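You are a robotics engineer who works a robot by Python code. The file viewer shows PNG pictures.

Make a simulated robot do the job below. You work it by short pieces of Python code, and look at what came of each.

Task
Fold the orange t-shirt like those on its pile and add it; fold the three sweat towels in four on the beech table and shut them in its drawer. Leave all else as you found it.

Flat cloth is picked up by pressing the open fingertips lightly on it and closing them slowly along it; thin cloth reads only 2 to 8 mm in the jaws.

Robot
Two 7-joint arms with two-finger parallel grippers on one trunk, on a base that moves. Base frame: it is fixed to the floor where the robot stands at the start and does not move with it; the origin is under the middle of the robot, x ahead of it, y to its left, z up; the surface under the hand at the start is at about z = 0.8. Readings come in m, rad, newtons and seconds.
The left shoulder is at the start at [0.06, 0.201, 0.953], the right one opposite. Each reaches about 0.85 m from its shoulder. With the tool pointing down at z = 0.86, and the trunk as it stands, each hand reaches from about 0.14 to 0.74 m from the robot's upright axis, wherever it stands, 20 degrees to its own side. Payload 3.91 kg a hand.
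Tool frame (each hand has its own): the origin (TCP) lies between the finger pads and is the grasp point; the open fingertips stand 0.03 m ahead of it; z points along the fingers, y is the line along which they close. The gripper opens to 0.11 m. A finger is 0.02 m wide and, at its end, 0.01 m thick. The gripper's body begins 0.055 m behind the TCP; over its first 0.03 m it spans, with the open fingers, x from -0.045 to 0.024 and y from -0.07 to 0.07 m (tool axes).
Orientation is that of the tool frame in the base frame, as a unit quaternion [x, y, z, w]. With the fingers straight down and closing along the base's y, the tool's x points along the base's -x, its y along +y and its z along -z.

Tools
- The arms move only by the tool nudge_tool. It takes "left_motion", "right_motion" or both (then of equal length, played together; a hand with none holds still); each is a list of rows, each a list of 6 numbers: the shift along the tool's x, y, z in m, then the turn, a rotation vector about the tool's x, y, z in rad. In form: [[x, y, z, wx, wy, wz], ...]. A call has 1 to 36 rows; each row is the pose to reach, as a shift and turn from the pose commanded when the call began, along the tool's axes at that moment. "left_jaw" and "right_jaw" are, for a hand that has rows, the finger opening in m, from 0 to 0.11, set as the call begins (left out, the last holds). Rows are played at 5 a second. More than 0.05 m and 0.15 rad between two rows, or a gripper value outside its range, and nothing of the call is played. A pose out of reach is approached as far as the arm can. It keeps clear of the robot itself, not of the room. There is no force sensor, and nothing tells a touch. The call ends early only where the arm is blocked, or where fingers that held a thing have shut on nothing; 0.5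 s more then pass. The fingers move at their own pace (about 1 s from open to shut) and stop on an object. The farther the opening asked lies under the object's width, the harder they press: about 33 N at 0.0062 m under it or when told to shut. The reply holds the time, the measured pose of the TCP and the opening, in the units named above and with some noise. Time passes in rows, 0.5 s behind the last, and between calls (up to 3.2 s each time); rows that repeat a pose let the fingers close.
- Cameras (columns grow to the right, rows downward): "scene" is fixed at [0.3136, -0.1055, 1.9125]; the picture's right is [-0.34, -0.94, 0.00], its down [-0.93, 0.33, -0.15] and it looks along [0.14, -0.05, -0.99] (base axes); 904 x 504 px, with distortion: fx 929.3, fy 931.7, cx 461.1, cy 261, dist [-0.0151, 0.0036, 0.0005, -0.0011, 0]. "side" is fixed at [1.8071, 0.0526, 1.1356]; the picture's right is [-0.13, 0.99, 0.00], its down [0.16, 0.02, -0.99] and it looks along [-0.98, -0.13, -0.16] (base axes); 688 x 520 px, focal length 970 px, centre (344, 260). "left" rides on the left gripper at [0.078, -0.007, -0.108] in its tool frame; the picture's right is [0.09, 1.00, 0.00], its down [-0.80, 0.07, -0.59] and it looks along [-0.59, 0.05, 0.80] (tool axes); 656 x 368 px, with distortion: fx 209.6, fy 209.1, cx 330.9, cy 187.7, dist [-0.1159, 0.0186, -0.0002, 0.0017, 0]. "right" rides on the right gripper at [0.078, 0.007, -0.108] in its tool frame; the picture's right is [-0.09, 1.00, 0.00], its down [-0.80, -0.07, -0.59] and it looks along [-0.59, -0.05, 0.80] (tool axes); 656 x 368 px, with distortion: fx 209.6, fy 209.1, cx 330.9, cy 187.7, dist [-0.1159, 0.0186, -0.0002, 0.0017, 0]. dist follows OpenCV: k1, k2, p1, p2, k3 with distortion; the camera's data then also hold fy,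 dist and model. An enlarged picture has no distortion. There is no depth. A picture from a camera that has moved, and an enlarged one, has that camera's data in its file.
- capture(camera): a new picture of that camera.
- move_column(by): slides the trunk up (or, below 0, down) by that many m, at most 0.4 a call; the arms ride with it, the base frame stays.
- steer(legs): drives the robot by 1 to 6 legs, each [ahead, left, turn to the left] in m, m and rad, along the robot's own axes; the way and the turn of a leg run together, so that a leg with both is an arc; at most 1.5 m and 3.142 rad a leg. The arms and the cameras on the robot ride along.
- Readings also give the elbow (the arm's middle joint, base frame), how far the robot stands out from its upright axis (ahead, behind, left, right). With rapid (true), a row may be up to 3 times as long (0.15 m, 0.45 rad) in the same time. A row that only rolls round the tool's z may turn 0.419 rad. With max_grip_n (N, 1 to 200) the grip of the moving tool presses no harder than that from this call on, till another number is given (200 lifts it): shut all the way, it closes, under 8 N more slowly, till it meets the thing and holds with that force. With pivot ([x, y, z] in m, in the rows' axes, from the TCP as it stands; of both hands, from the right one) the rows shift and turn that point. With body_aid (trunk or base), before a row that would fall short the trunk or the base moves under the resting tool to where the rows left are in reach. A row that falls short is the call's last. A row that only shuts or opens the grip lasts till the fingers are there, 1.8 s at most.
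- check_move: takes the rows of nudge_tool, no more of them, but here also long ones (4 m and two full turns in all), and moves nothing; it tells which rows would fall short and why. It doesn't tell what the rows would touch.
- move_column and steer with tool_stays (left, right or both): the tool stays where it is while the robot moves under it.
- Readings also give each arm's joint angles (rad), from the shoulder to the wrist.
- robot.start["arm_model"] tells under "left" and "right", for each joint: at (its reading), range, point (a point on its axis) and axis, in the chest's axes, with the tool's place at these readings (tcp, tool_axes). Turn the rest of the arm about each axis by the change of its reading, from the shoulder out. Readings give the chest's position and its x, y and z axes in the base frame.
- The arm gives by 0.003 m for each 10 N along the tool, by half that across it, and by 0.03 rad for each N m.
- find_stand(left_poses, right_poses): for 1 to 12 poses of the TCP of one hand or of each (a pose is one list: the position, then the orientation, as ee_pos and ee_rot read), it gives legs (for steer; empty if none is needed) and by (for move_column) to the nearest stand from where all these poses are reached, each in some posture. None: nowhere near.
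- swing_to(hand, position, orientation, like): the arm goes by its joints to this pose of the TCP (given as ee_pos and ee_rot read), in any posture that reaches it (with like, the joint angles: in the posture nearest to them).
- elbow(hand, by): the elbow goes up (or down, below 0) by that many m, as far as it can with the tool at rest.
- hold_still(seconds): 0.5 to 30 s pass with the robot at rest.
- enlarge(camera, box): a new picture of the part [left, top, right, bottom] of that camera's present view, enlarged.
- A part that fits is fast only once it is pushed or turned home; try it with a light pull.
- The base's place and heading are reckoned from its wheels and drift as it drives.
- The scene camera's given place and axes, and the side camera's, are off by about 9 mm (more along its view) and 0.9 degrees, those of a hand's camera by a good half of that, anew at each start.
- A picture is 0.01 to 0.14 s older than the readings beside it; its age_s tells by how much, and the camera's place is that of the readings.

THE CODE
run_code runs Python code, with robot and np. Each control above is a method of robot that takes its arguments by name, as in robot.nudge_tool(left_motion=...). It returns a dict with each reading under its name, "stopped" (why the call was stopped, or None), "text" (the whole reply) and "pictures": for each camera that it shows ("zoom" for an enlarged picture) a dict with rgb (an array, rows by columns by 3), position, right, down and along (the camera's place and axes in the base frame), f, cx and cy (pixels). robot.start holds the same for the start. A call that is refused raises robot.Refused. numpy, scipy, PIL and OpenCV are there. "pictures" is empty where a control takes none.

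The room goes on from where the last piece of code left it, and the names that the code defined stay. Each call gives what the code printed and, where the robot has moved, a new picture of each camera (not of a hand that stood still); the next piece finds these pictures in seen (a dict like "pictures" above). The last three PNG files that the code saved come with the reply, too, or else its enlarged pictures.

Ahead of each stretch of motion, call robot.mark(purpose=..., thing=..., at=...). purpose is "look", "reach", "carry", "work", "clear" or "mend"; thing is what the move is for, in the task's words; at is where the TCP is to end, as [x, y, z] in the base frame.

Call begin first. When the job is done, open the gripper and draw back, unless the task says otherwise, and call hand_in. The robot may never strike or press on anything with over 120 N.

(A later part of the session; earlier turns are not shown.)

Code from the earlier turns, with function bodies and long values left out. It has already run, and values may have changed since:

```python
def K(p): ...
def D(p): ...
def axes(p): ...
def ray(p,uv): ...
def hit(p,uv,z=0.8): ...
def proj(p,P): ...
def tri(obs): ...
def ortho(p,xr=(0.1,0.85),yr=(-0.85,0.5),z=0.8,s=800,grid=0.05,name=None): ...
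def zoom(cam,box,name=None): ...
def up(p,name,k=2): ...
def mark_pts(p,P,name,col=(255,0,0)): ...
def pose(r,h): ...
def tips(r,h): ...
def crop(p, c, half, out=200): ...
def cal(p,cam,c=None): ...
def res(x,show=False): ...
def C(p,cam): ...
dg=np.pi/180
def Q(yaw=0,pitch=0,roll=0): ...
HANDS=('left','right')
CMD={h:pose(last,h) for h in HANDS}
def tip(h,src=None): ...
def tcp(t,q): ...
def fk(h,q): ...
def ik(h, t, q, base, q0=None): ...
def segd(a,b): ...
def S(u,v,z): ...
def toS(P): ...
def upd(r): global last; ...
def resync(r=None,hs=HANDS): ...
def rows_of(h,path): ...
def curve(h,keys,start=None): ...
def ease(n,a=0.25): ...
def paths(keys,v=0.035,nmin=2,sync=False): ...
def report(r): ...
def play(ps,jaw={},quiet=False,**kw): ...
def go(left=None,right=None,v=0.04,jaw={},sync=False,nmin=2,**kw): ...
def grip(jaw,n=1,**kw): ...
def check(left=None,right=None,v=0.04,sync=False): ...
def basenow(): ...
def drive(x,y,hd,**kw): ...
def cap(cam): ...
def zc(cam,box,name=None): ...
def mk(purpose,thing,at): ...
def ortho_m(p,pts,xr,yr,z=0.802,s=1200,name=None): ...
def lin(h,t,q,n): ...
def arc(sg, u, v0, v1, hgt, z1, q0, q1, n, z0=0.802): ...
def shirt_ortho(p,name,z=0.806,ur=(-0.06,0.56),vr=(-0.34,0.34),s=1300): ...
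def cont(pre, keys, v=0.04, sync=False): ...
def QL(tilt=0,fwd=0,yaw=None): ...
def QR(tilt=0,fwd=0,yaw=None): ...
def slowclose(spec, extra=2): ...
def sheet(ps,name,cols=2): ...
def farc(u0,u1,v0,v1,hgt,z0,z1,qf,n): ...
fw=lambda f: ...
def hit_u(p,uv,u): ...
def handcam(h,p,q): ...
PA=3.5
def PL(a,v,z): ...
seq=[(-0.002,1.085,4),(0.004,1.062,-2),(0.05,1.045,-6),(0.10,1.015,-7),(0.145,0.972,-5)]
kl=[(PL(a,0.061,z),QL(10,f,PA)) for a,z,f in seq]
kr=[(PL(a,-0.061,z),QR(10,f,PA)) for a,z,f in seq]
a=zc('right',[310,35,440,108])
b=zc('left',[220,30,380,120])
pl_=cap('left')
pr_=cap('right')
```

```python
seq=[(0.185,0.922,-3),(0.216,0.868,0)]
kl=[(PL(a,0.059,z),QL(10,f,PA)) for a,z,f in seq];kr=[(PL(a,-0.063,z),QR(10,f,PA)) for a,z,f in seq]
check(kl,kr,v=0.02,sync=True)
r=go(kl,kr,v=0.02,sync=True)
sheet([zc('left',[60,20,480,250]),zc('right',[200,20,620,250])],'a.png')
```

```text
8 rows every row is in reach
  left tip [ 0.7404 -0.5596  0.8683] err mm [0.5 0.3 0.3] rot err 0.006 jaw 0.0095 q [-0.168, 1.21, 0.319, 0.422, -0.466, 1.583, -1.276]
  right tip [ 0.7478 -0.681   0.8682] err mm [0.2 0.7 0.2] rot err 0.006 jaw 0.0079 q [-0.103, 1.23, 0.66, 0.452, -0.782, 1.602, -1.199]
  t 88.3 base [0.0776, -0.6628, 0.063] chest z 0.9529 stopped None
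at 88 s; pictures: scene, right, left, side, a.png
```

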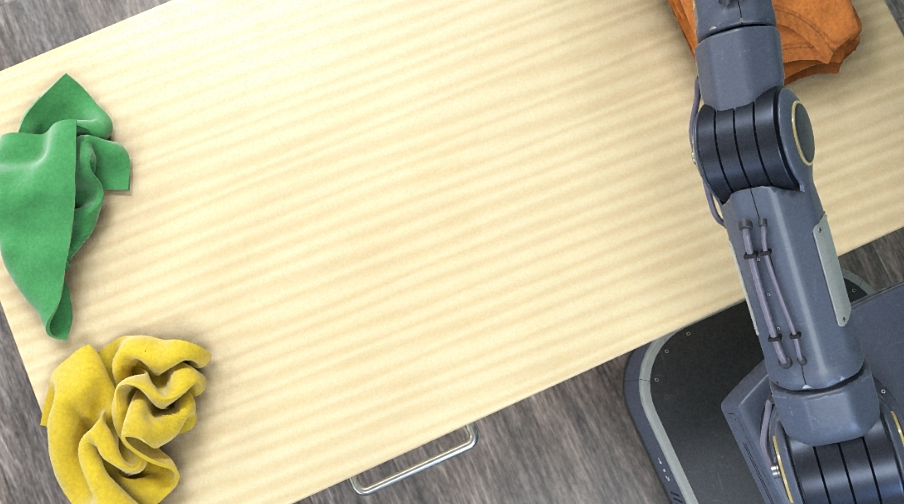

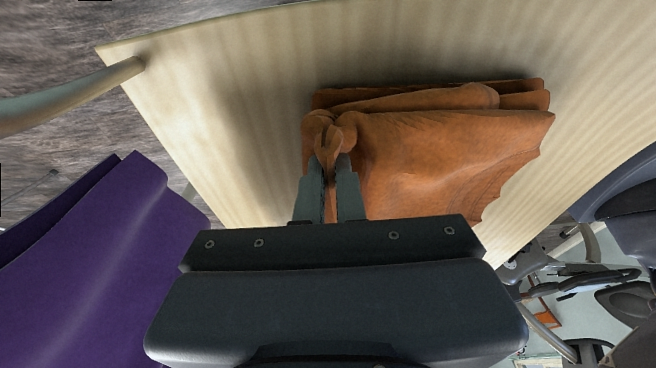

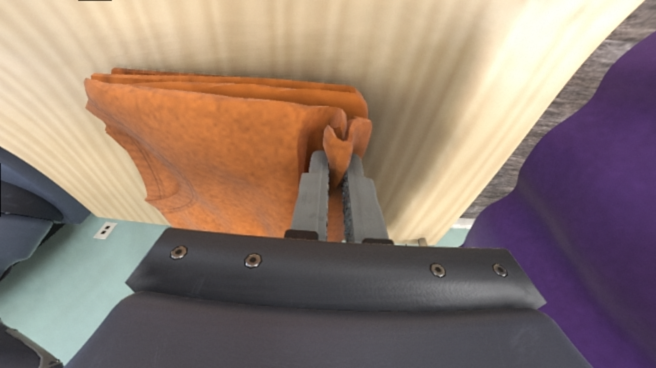

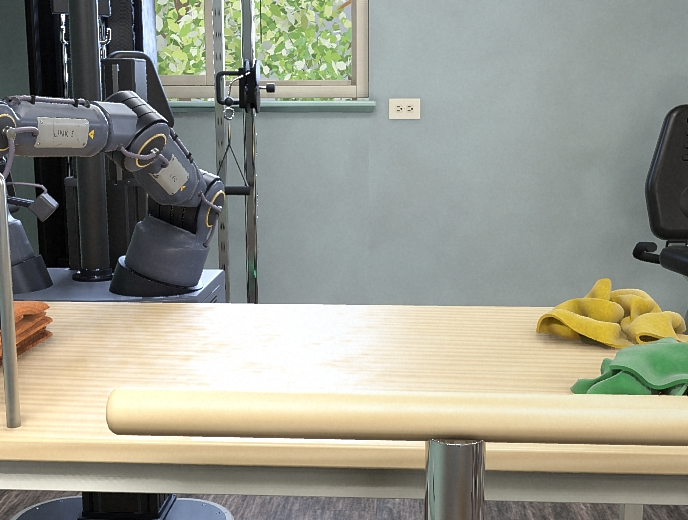

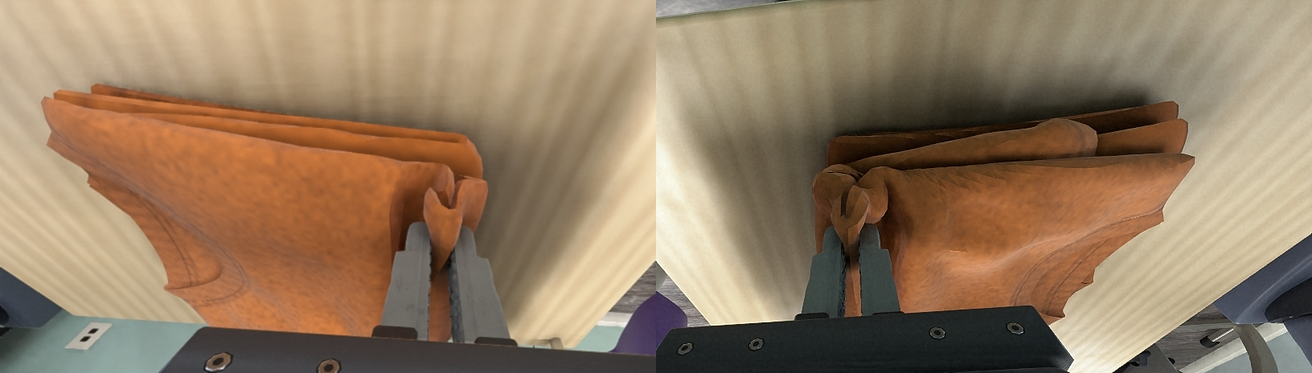

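```python
mk('clear','orange t-shirt',PL(0.13,0.09,1.0))
seq=[(0.216,0.869,0),(0.218,0.870,0),(0.224,0.872,2),(0.234,0.874,5),(0.243,0.878,8),(0.247,0.890,10),(0.243,0.910,11)]
pre={'left':[(PL(a,0.059,z),QL(10,f,PA)) for a,z,f in seq],'right':[(PL(a,-0.063,z),QR(10,f,PA)) for a,z,f in seq]}
ps=cont(pre,{'left':[(PL(0.20,0.07,0.96),QL(10,11,PA)),(PL(0.14,0.085,0.99),QL(10,10,PA))],'right':[(PL(0.20,-0.07,0.96),QR(10,11,PA)),(PL(0.14,-0.085,0.99),QR(10,10,PA))]},sync=True)
r=play(ps,{'left':0.045,'right':0.045},max_grip_n=200)
sheet([zc('left',[120,20,480,230]),zc('right',[200,20,560,230])],'a.png');zc('side',[0,260,120,400],'c.png')
pl_=cap('left');pr_=cap('right')
sheet([ortho(pl_,(0.48,0.82),(-0.78,-0.46),z=0.86,s=1800),ortho(pr_,(0.48,0.82),(-0.78,-0.46),z=0.86,s=1800)],'b.png')
```

```text
left tip [ 0.6626 -0.5382  0.9895] err mm [ 0.1  0.5 -0.5] rot err 0.004 jaw 0.0453 q [-0.124, 0.684, 0.367, 1.04, -0.464, 1.372, -1.114]
  right tip [ 0.6728 -0.7078  0.99  ] err mm [-0.1  0.5  0. ] rot err 0.005 jaw 0.0449 q [0.028, 0.759, 0.738, 1.038, -0.733, 1.452, -0.963]
  t 91.2 base [0.0776, -0.6628, 0.063] chest z 0.9529 stopped None
at 91 s; pictures: scene, right, left, side, a.png, c.png, b.png
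```

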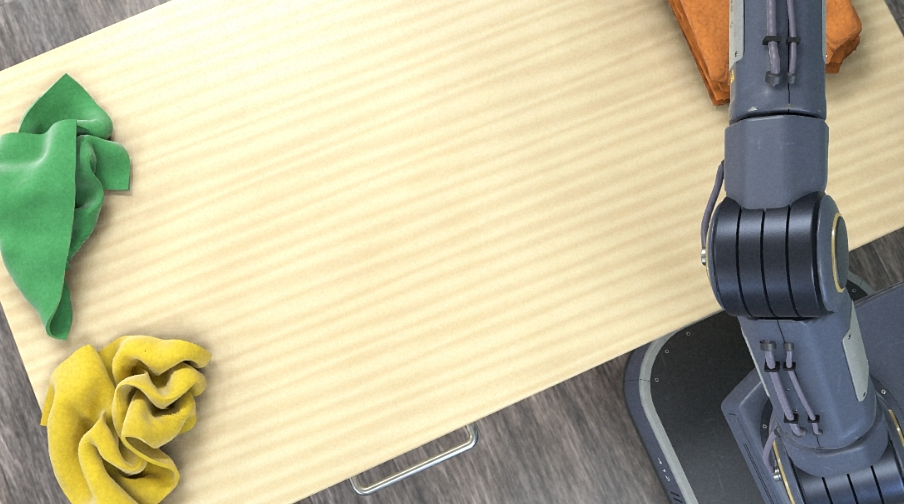

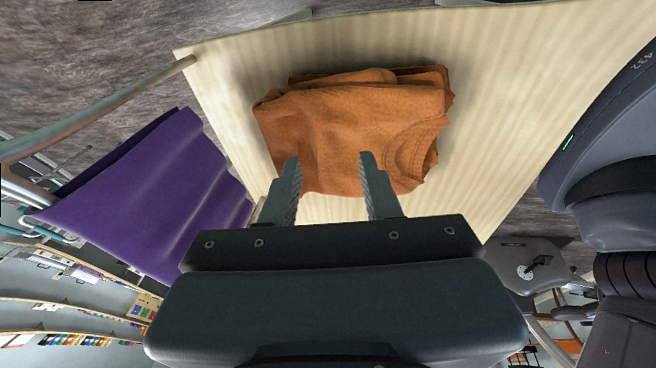

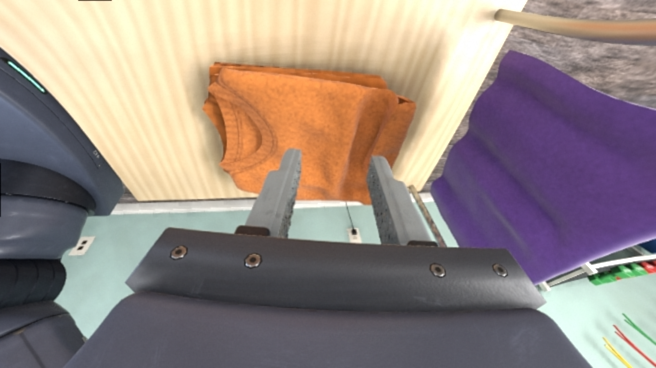

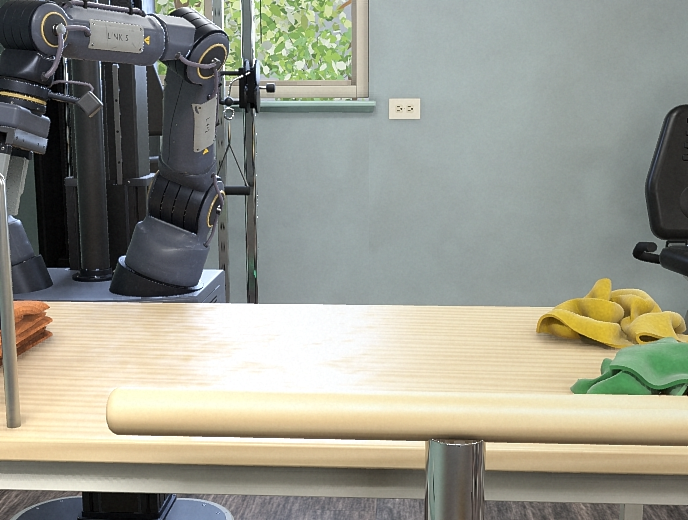

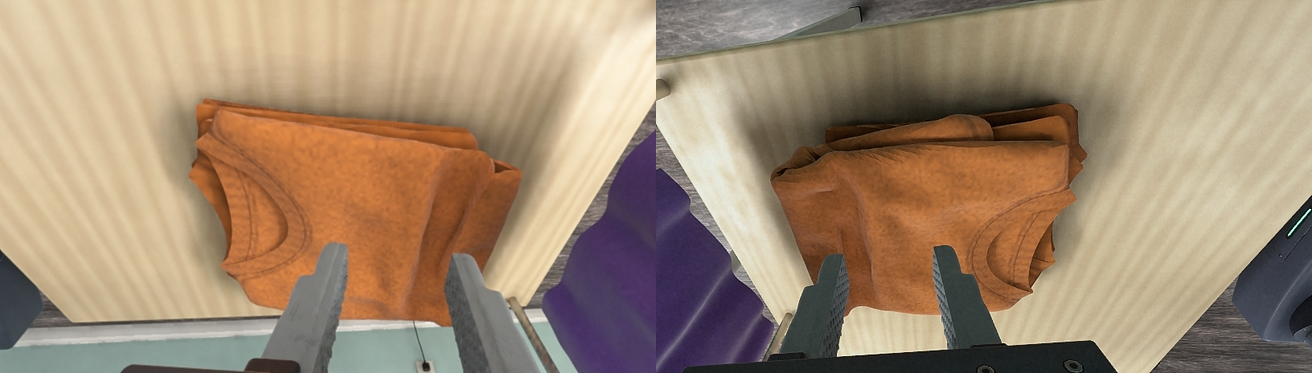

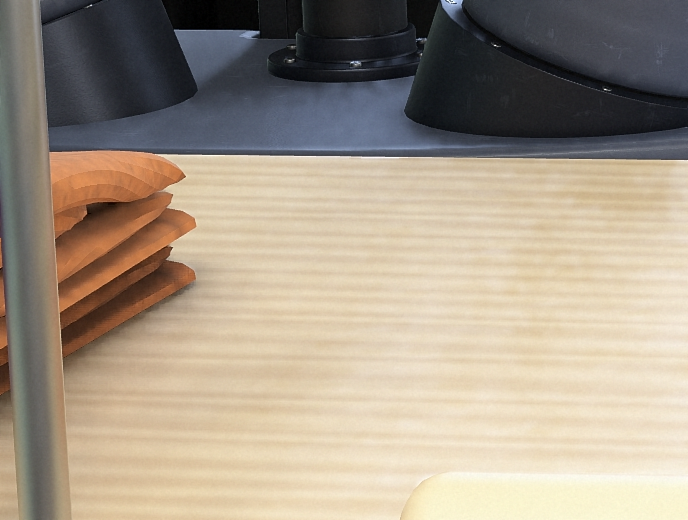

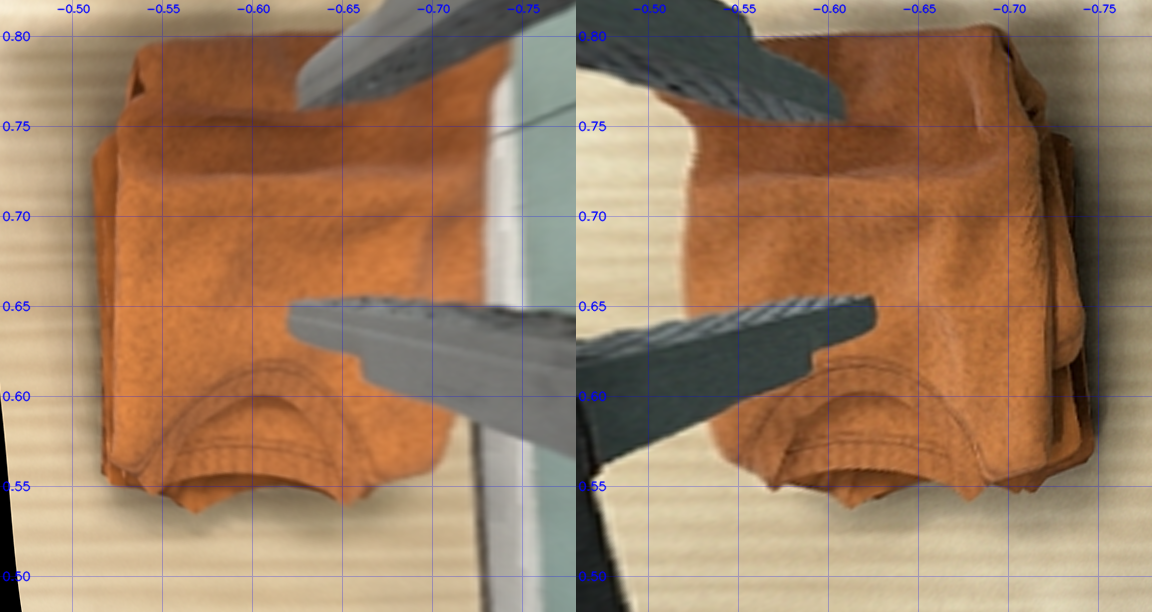

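```python
mk('work','orange t-shirt',PL(0.125,0.065,0.88))
r=go([(PL(0.125,0.068,0.90),QL(8,0,PA)),(PL(0.125,0.066,0.853),QL(8,0,PA))],[(PL(0.125,-0.054,0.90),QR(8,0,PA)),(PL(0.125,-0.052,0.853),QR(8,0,PA))],v=0.025,sync=True)
sheet([zc('left',[60,20,480,250]),zc('right',[200,20,620,250])],'a.png');zc('side',[0,260,120,400],'c.png')
```

```text
left tip [ 0.6482 -0.558   0.854 ] err mm [-0.7  0.4  1. ] rot err 0.006 jaw 0.0453 q [-0.094, 0.862, 0.321, 1.164, -0.471, 1.243, -1.077]
  right tip [ 0.6556 -0.6764  0.8538] err mm [-0.5 -0.2  0.8] rot err 0.005 jaw 0.0449 q [0.037, 0.962, 0.675, 1.141, -0.757, 1.34, -0.904]
  t 93.2 base [0.0776, -0.6628, 0.063] chest z 0.9521 stopped None
at 94 s; pictures: scene, right, left, side, a.png, c.png
```

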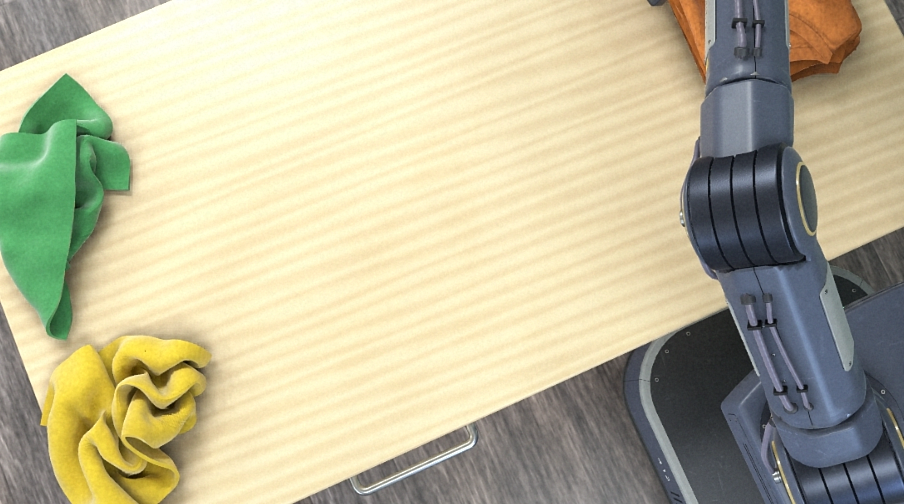

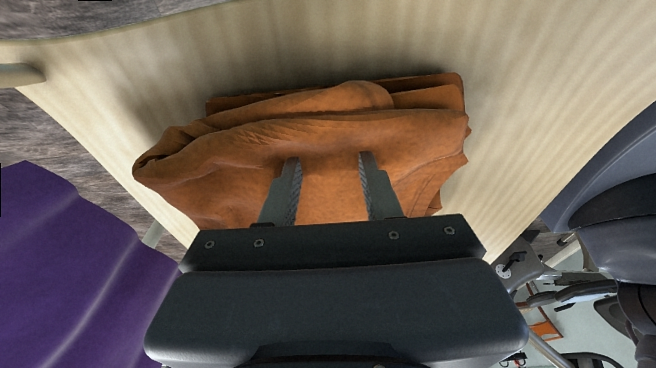

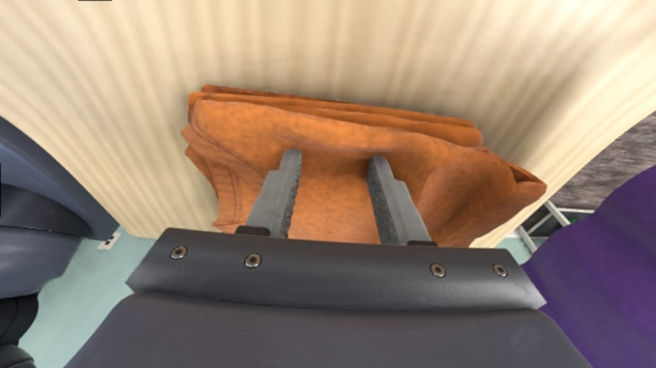

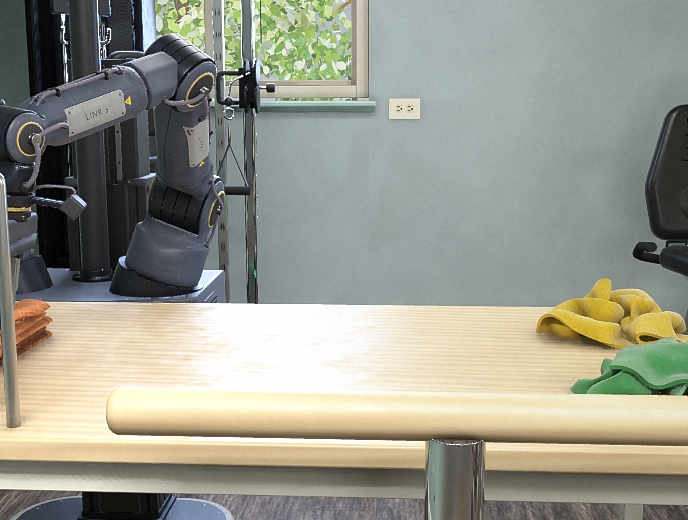

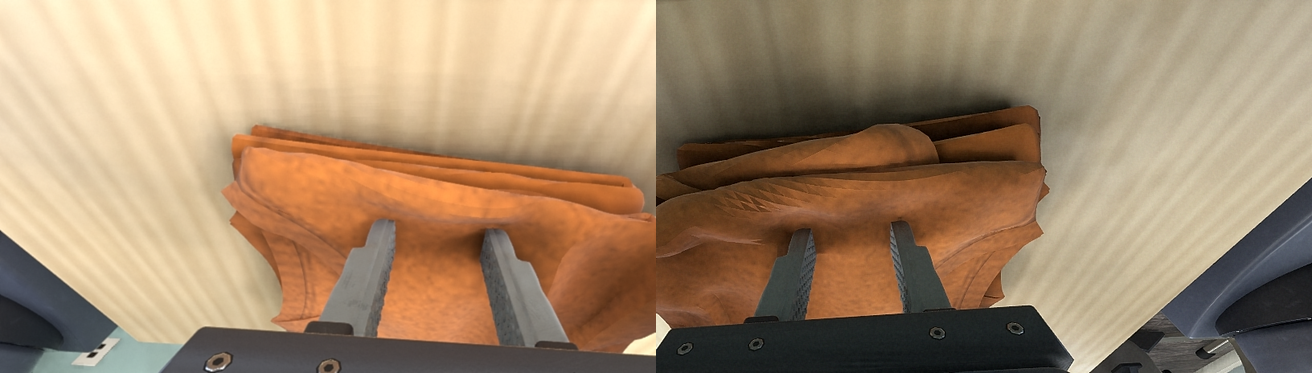

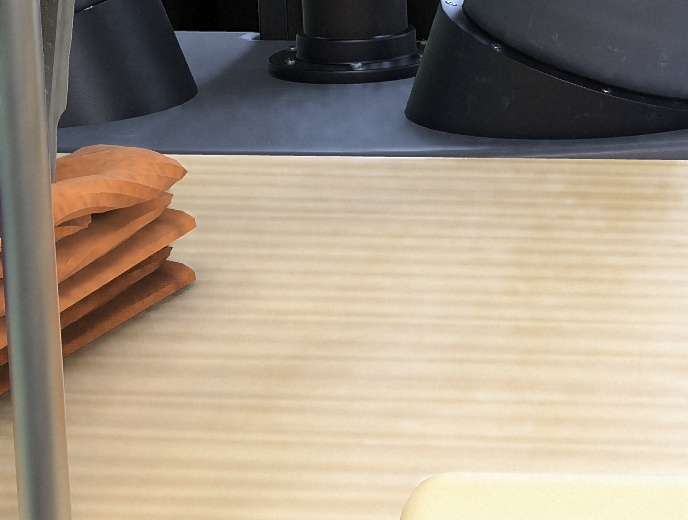

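```python
bl=cap('left');br=cap('right')
mk('work','orange t-shirt',PL(0.10,0.065,0.88))
r=go([(PL(0.110,0.064,0.852),QL(8,0,PA))],[(PL(0.110,-0.054,0.852),QR(8,0,PA))],v=0.005,sync=True)
pl_=cap('left');pr_=cap('right')
o=lambda p,yr:ortho(p,(0.48,0.85),yr,z=0.845,s=1800)
sheet([o(bl,(-0.62,-0.48)),o(pl_,(-0.62,-0.48)),o(br,(-0.78,-0.64)),o(pr_,(-0.78,-0.64))],'b.png',4)
```

```text
left tip [ 0.6337 -0.5608  0.8526] err mm [-0.3  0.6  0.6] rot err 0.007 jaw 0.0455 q [-0.094, 0.826, 0.323, 1.241, -0.469, 1.206, -1.052]
  right tip [ 0.6412 -0.6789  0.8526] err mm [-0.1  0.3  0.6] rot err 0.008 jaw 0.0451 q [0.056, 0.922, 0.679, 1.225, -0.75, 1.304, -0.874]
  t 94.9 base [0.0777, -0.6628, 0.063] chest z 0.952 stopped None
at 95 s; pictures: scene, right, left, side, b.png
```

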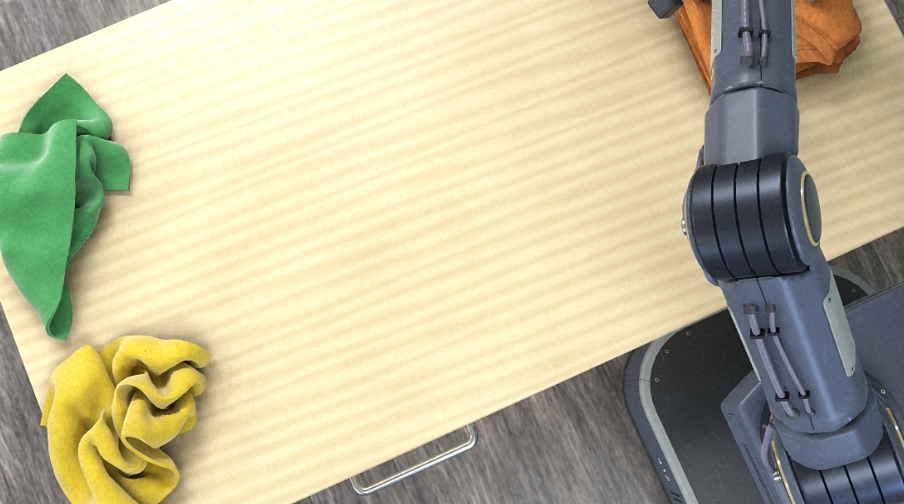

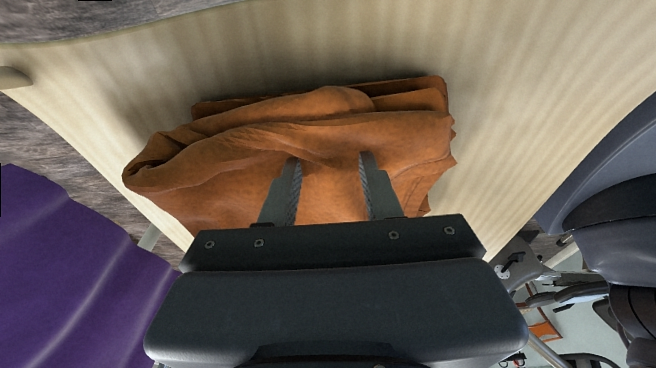

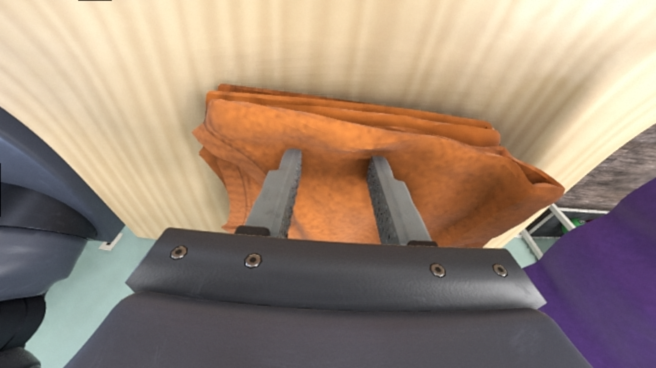

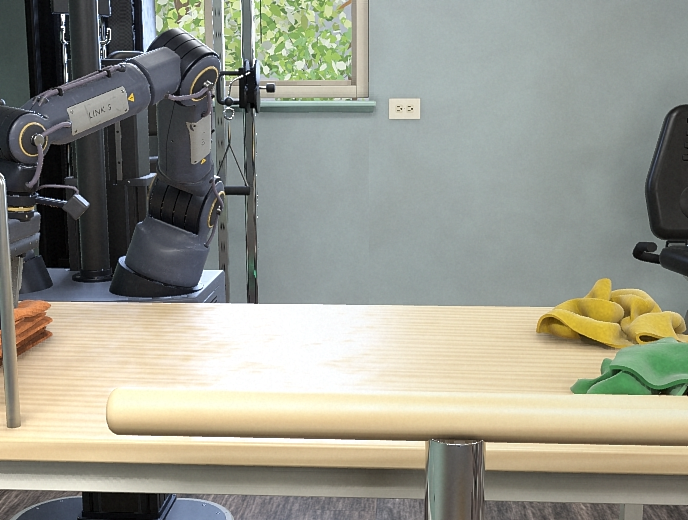

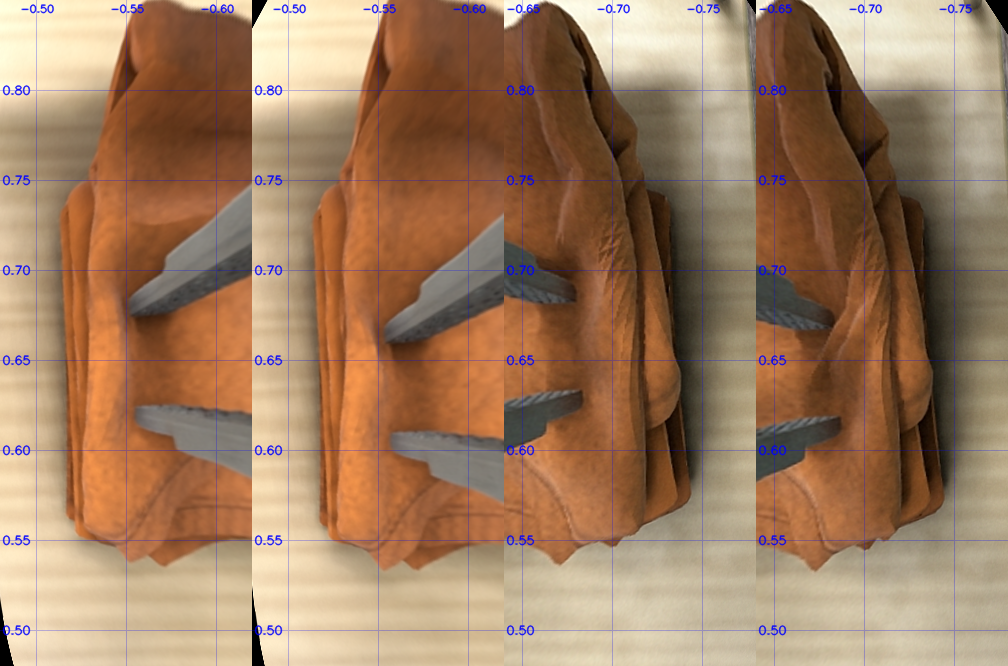

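```python
mk('mend','orange t-shirt',PL(0.035,0.085,0.91))
r=go([(PL(0.105,0.066,0.885),QL(8,0,PA)),(PL(0.07,0.078,0.895),QL(8,2,PA)),(PL(0.035,0.085,0.88),QL(8,3,PA))],[(PL(0.105,-0.056,0.885),QR(8,0,PA)),(PL(0.07,-0.064,0.895),QR(8,2,PA)),(PL(0.035,-0.07,0.88),QR(8,3,PA))],v=0.025,sync=True,jaw={'left':0.04,'right':0.04})
pl_=cap('left');pr_=cap('right')
o=lambda p,yr,z=0.85:ortho(p,(0.48,0.68),yr,z=z,s=3000,grid=0.02)
sheet([o(pl_,(-0.68,-0.48)),o(pr_,(-0.78,-0.58))],'b.png',2)
ZL=zc('left',[230,50,430,190]);ZR=zc('right',[230,50,430,190]);sheet([ZL,ZR],'a.png')
```

```text
left tip [ 0.5586 -0.5449  0.8803] err mm [1.  0.2 0.3] rot err 0.003 jaw 0.0405 q [-0.061, 0.56, 0.342, 1.593, -0.449, 1.086, -0.995]
  right tip [ 0.5666 -0.6999  0.8796] err mm [-0.5 -0.  -0.4] rot err 0.006 jaw 0.04 q [0.148, 0.682, 0.747, 1.58, -0.714, 1.196, -0.759]
  t 97.3 base [0.0776, -0.6628, 0.063] chest z 0.9522 stopped None
at 97 s; pictures: scene, right, left, side, b.png, a.png
```

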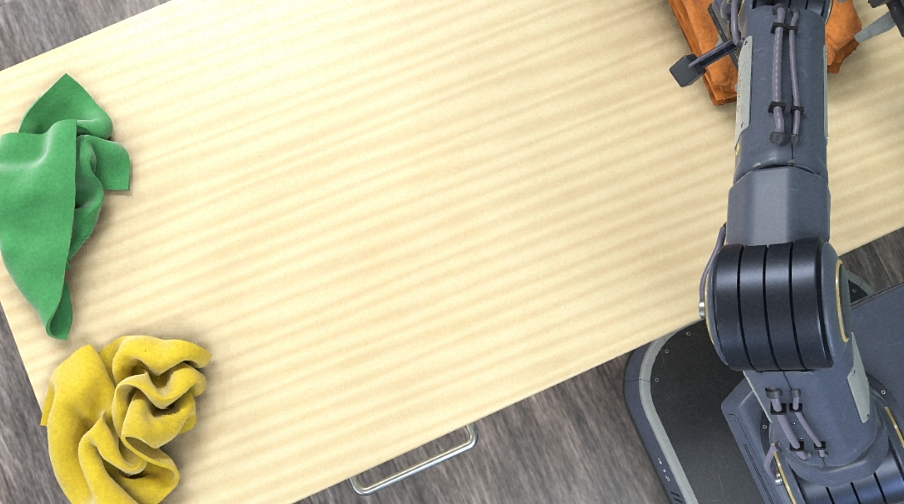

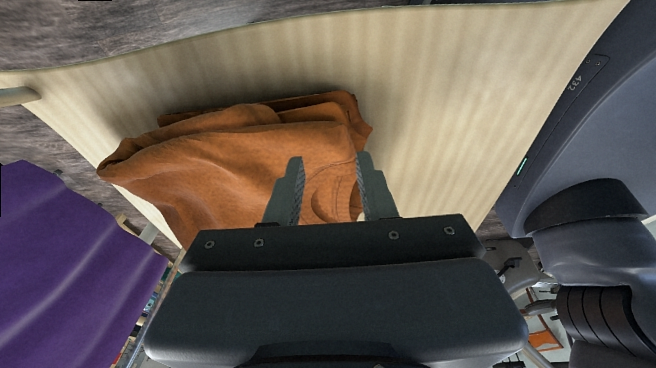

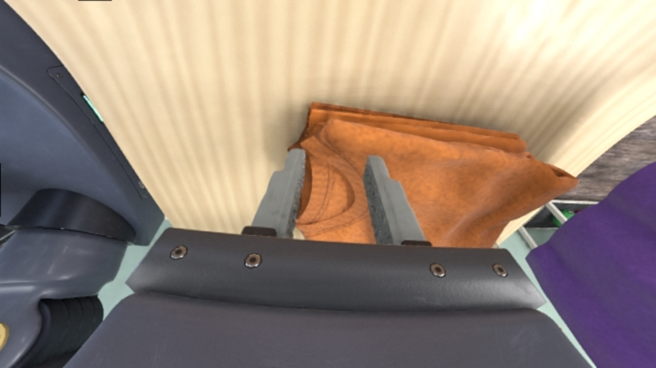

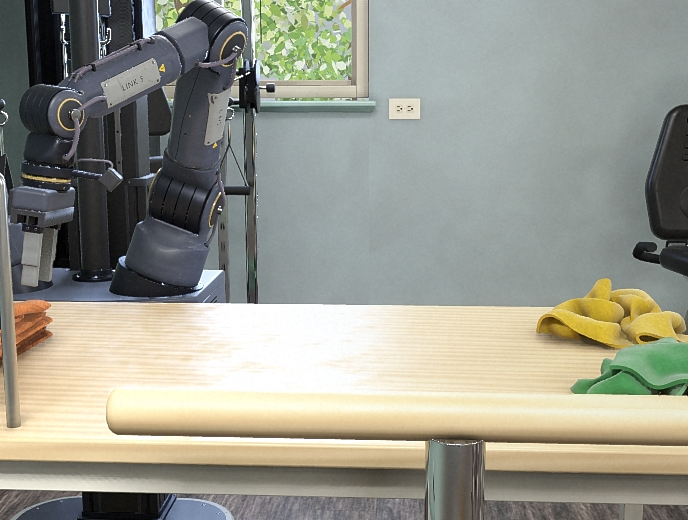

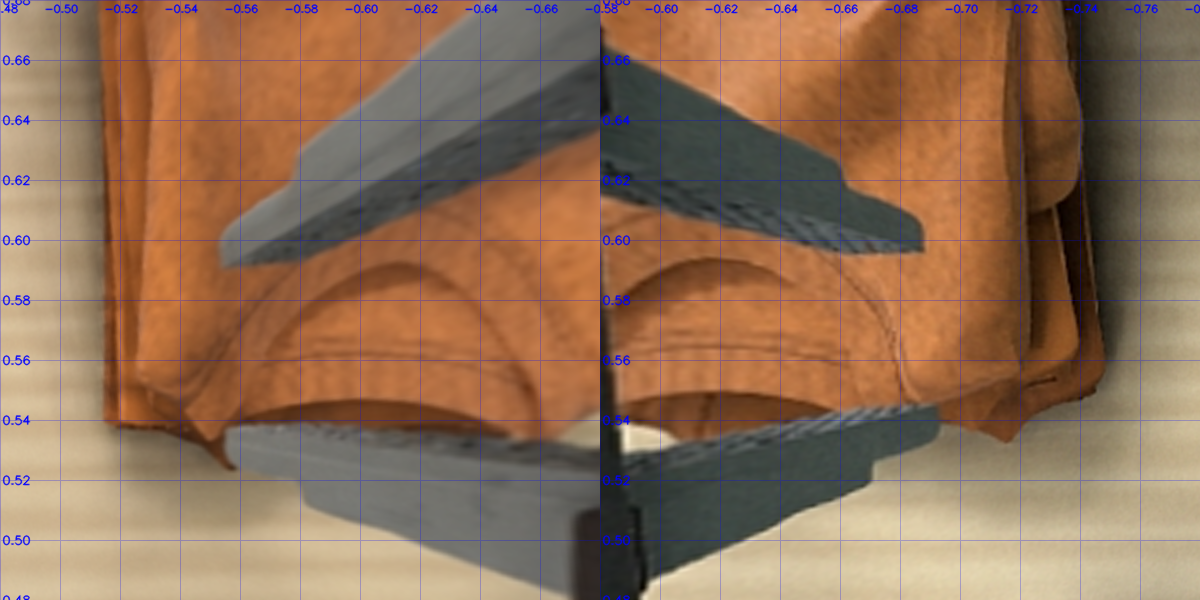

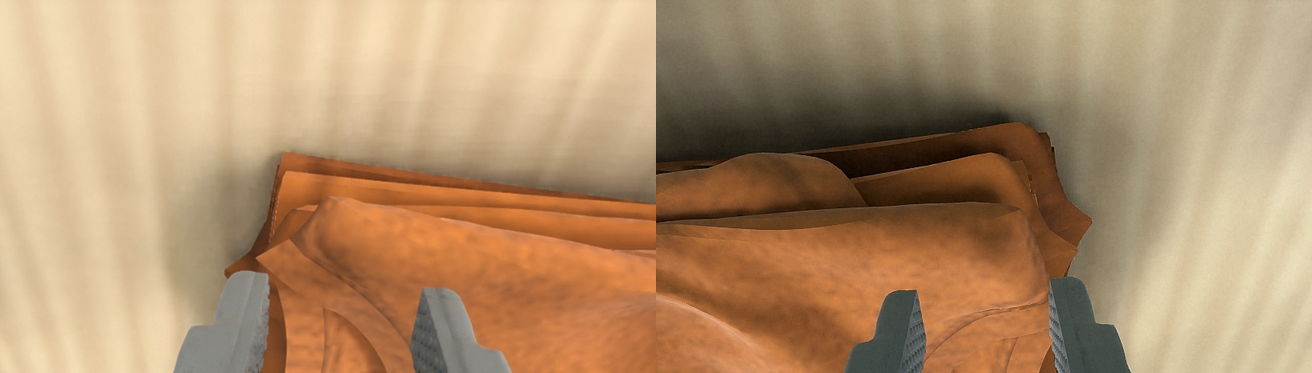

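```python
mk('mend','orange t-shirt',(0.557,-0.542,0.876))
r=go([((0.557,-0.542,0.846),QL(5,3,PA))],[((0.563,-0.702,0.846),QR(5,3,PA))],v=0.012,sync=True)
ZL=zc('left',[230,70,430,210]);ZR=zc('right',[230,70,430,210]);sheet([ZL,ZR],'a.png');zc('side',[0,260,120,400],'c.png')
```

```text
left tip [ 0.5577 -0.542   0.8462] err mm [ 0.6 -0.1  0.3] rot err 0.004 jaw 0.0405 q [-0.089, 0.609, 0.298, 1.637, -0.522, 1.019, -0.941]
  right tip [ 0.5631 -0.7019  0.8463] err mm [0.  0.  0.3] rot err 0.005 jaw 0.0403 q [0.122, 0.716, 0.691, 1.635, -0.782, 1.134, -0.705]
  t 99.0 base [0.0776, -0.6628, 0.063] chest z 0.9522 stopped None
at 99 s; pictures: scene, right, left, side, a.png, c.png
```

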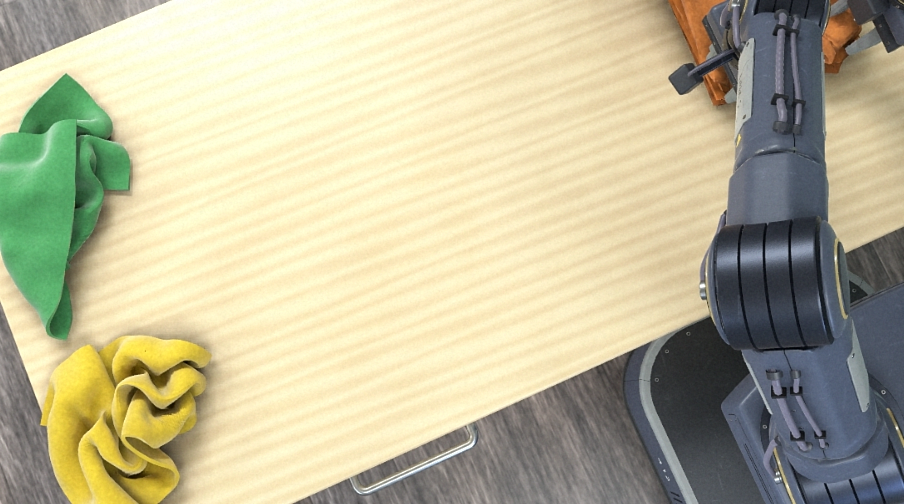

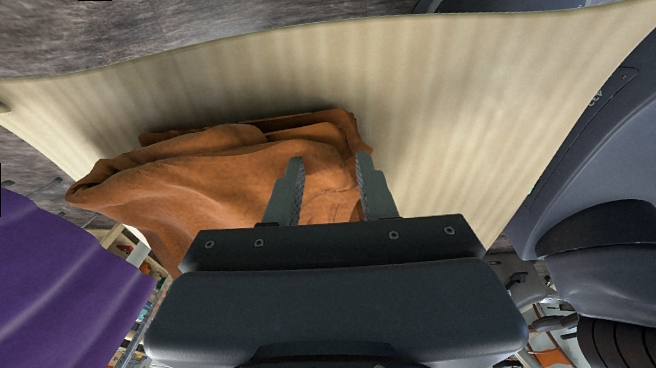

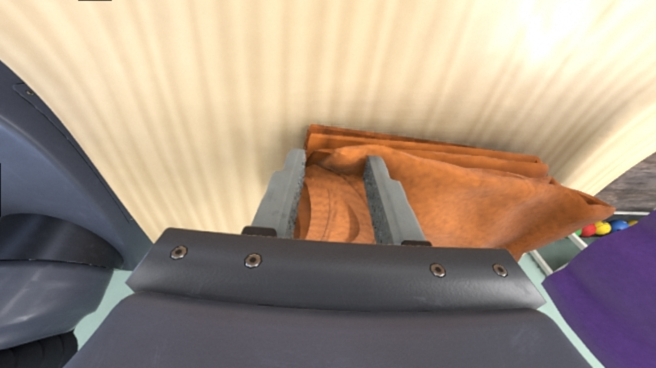

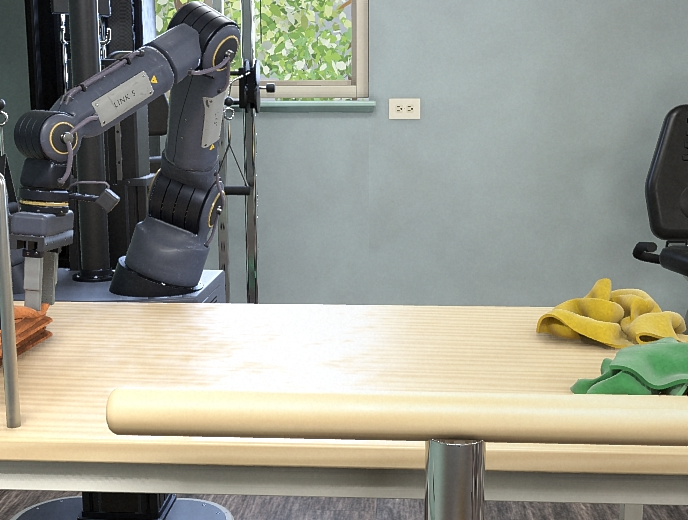

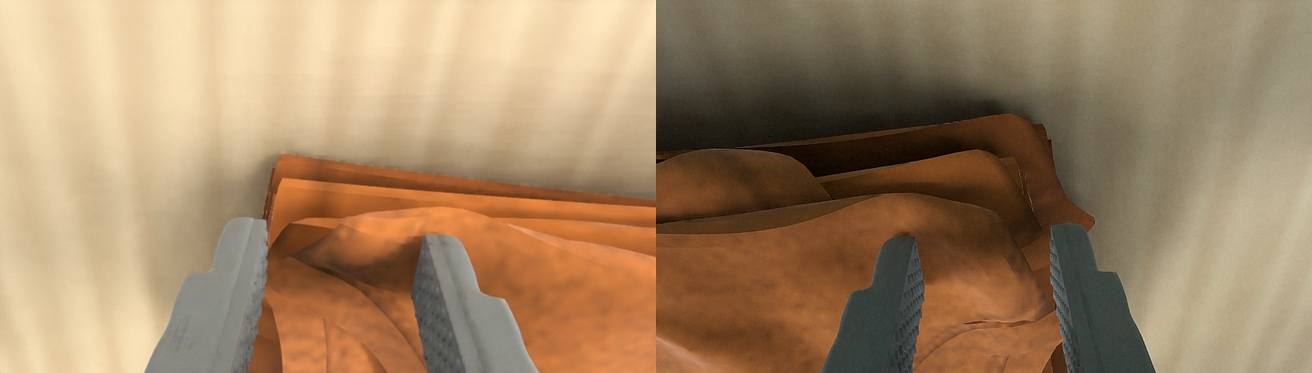

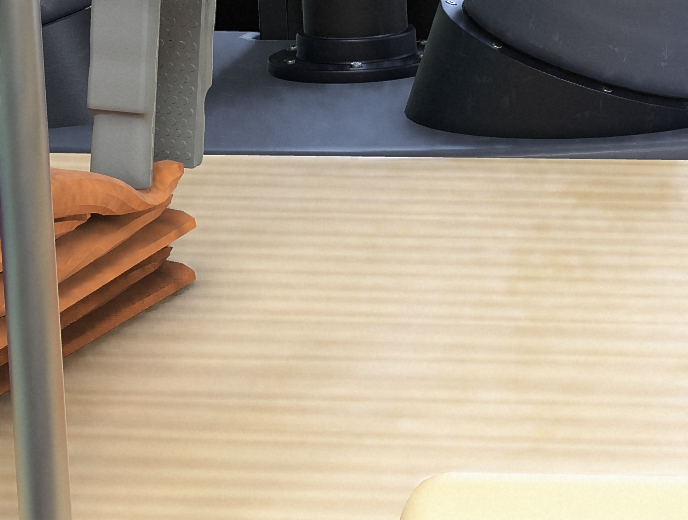

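```python
r=go([((0.557,-0.542,0.839),QL(5,3,PA))],[((0.563,-0.702,0.839),QR(5,3,PA))],v=0.012,sync=True,nmin=1)
ZL=zc('left',[230,70,430,210]);ZR=zc('right',[230,70,430,210]);sheet([ZL,ZR],'a.png');zc('side',[0,260,120,400],'c.png')
```

```text
left tip [ 0.5579 -0.5422  0.8443] err mm [ 0.5 -0.3  5.3] rot err 0.012 jaw 0.0405 q [-0.087, 0.613, 0.295, 1.642, -0.529, 1.002, -0.937]
  right tip [ 0.5632 -0.7016  0.8441] err mm [-0.2  0.4  5.1] rot err 0.014 jaw 0.04 q [0.119, 0.719, 0.684, 1.641, -0.792, 1.119, -0.696]
  t 99.6 base [0.0776, -0.6628, 0.063] chest z 0.9527 stopped None
at 100 s; pictures: scene, side, a.png, c.png
```

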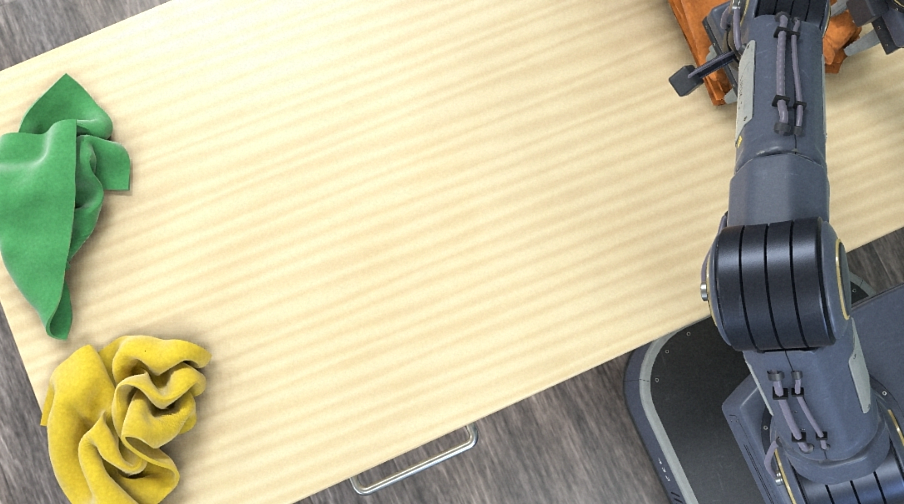

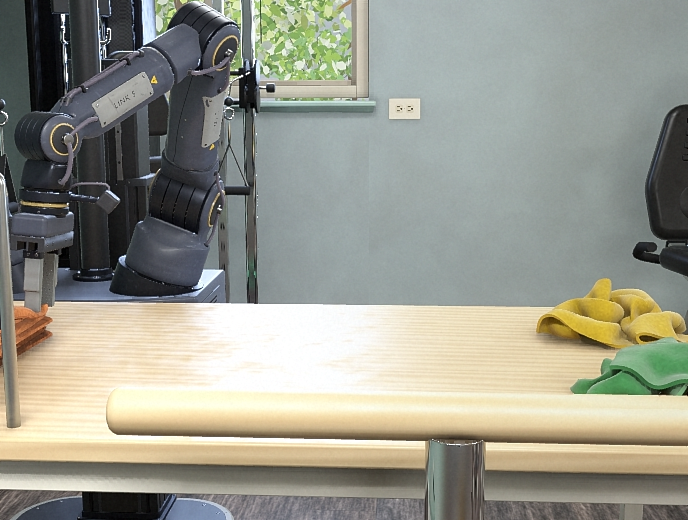

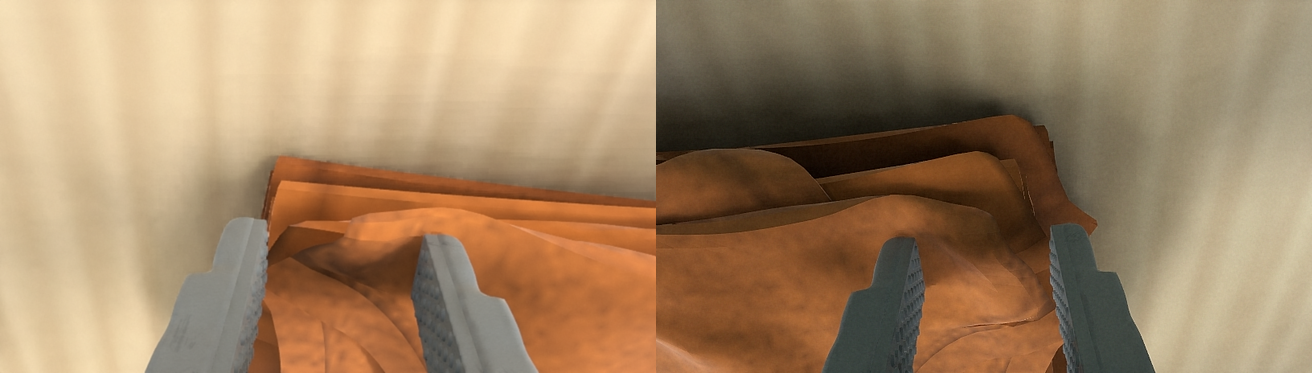

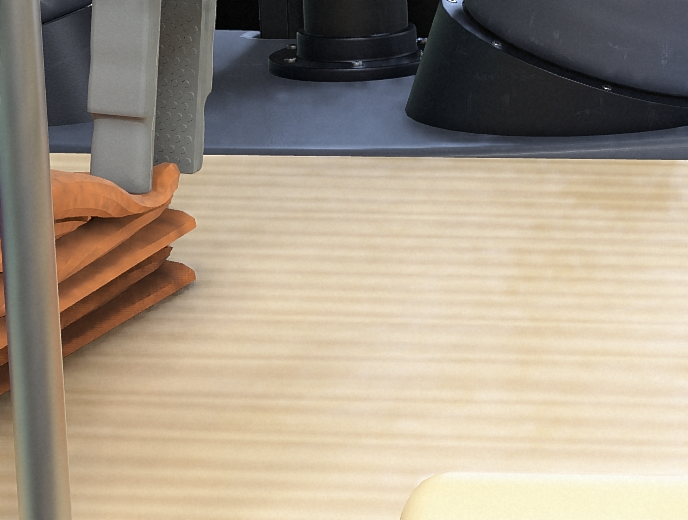

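```python
for h in HANDS: pass
UA=PL(1,0,0)-PL(0,0,0)
def slowclose(spec,extra=2,dz=0):
    n=int(np.ceil(max(t for _,t in spec.values())/0.0032));ps={}
    for h,(d,tr) in spec.items():
        t0=tip(h)+[0,0,dz];ps[h]=[(t0+np.array(d)*np.clip((i+0.3)*0.0032/tr,0,1),CMD[h][1]) for i in range(n+extra-1)]
    return play(ps,{h:0 for h in spec},max_grip_n=7)
r=slowclose({'left':(UA*0.015,0.035),'right':(UA*0.015,0.035)},dz=0.0035)
ZL=zc('left',[230,70,430,210]);ZR=zc('right',[230,70,430,210]);sheet([ZL,ZR],'a.png');zc('side',[0,260,120,400],'c.png')
```

```text
left tip [ 0.5731 -0.5412  0.8457] err mm [ 1.  -0.2  3.2] rot err 0.006 jaw 0.0059 q [-0.087, 0.644, 0.293, 1.576, -0.524, 1.035, -0.96]
  right tip [ 0.5782 -0.7005  0.8455] err mm [0.  0.8 3. ] rot err 0.008 jaw 0.007 q [0.105, 0.75, 0.675, 1.573, -0.791, 1.155, -0.728]
  t 102.4 base [0.0776, -0.6628, 0.063] chest z 0.9522 stopped None
at 103 s; pictures: scene, right, left, side, a.png, c.png
```

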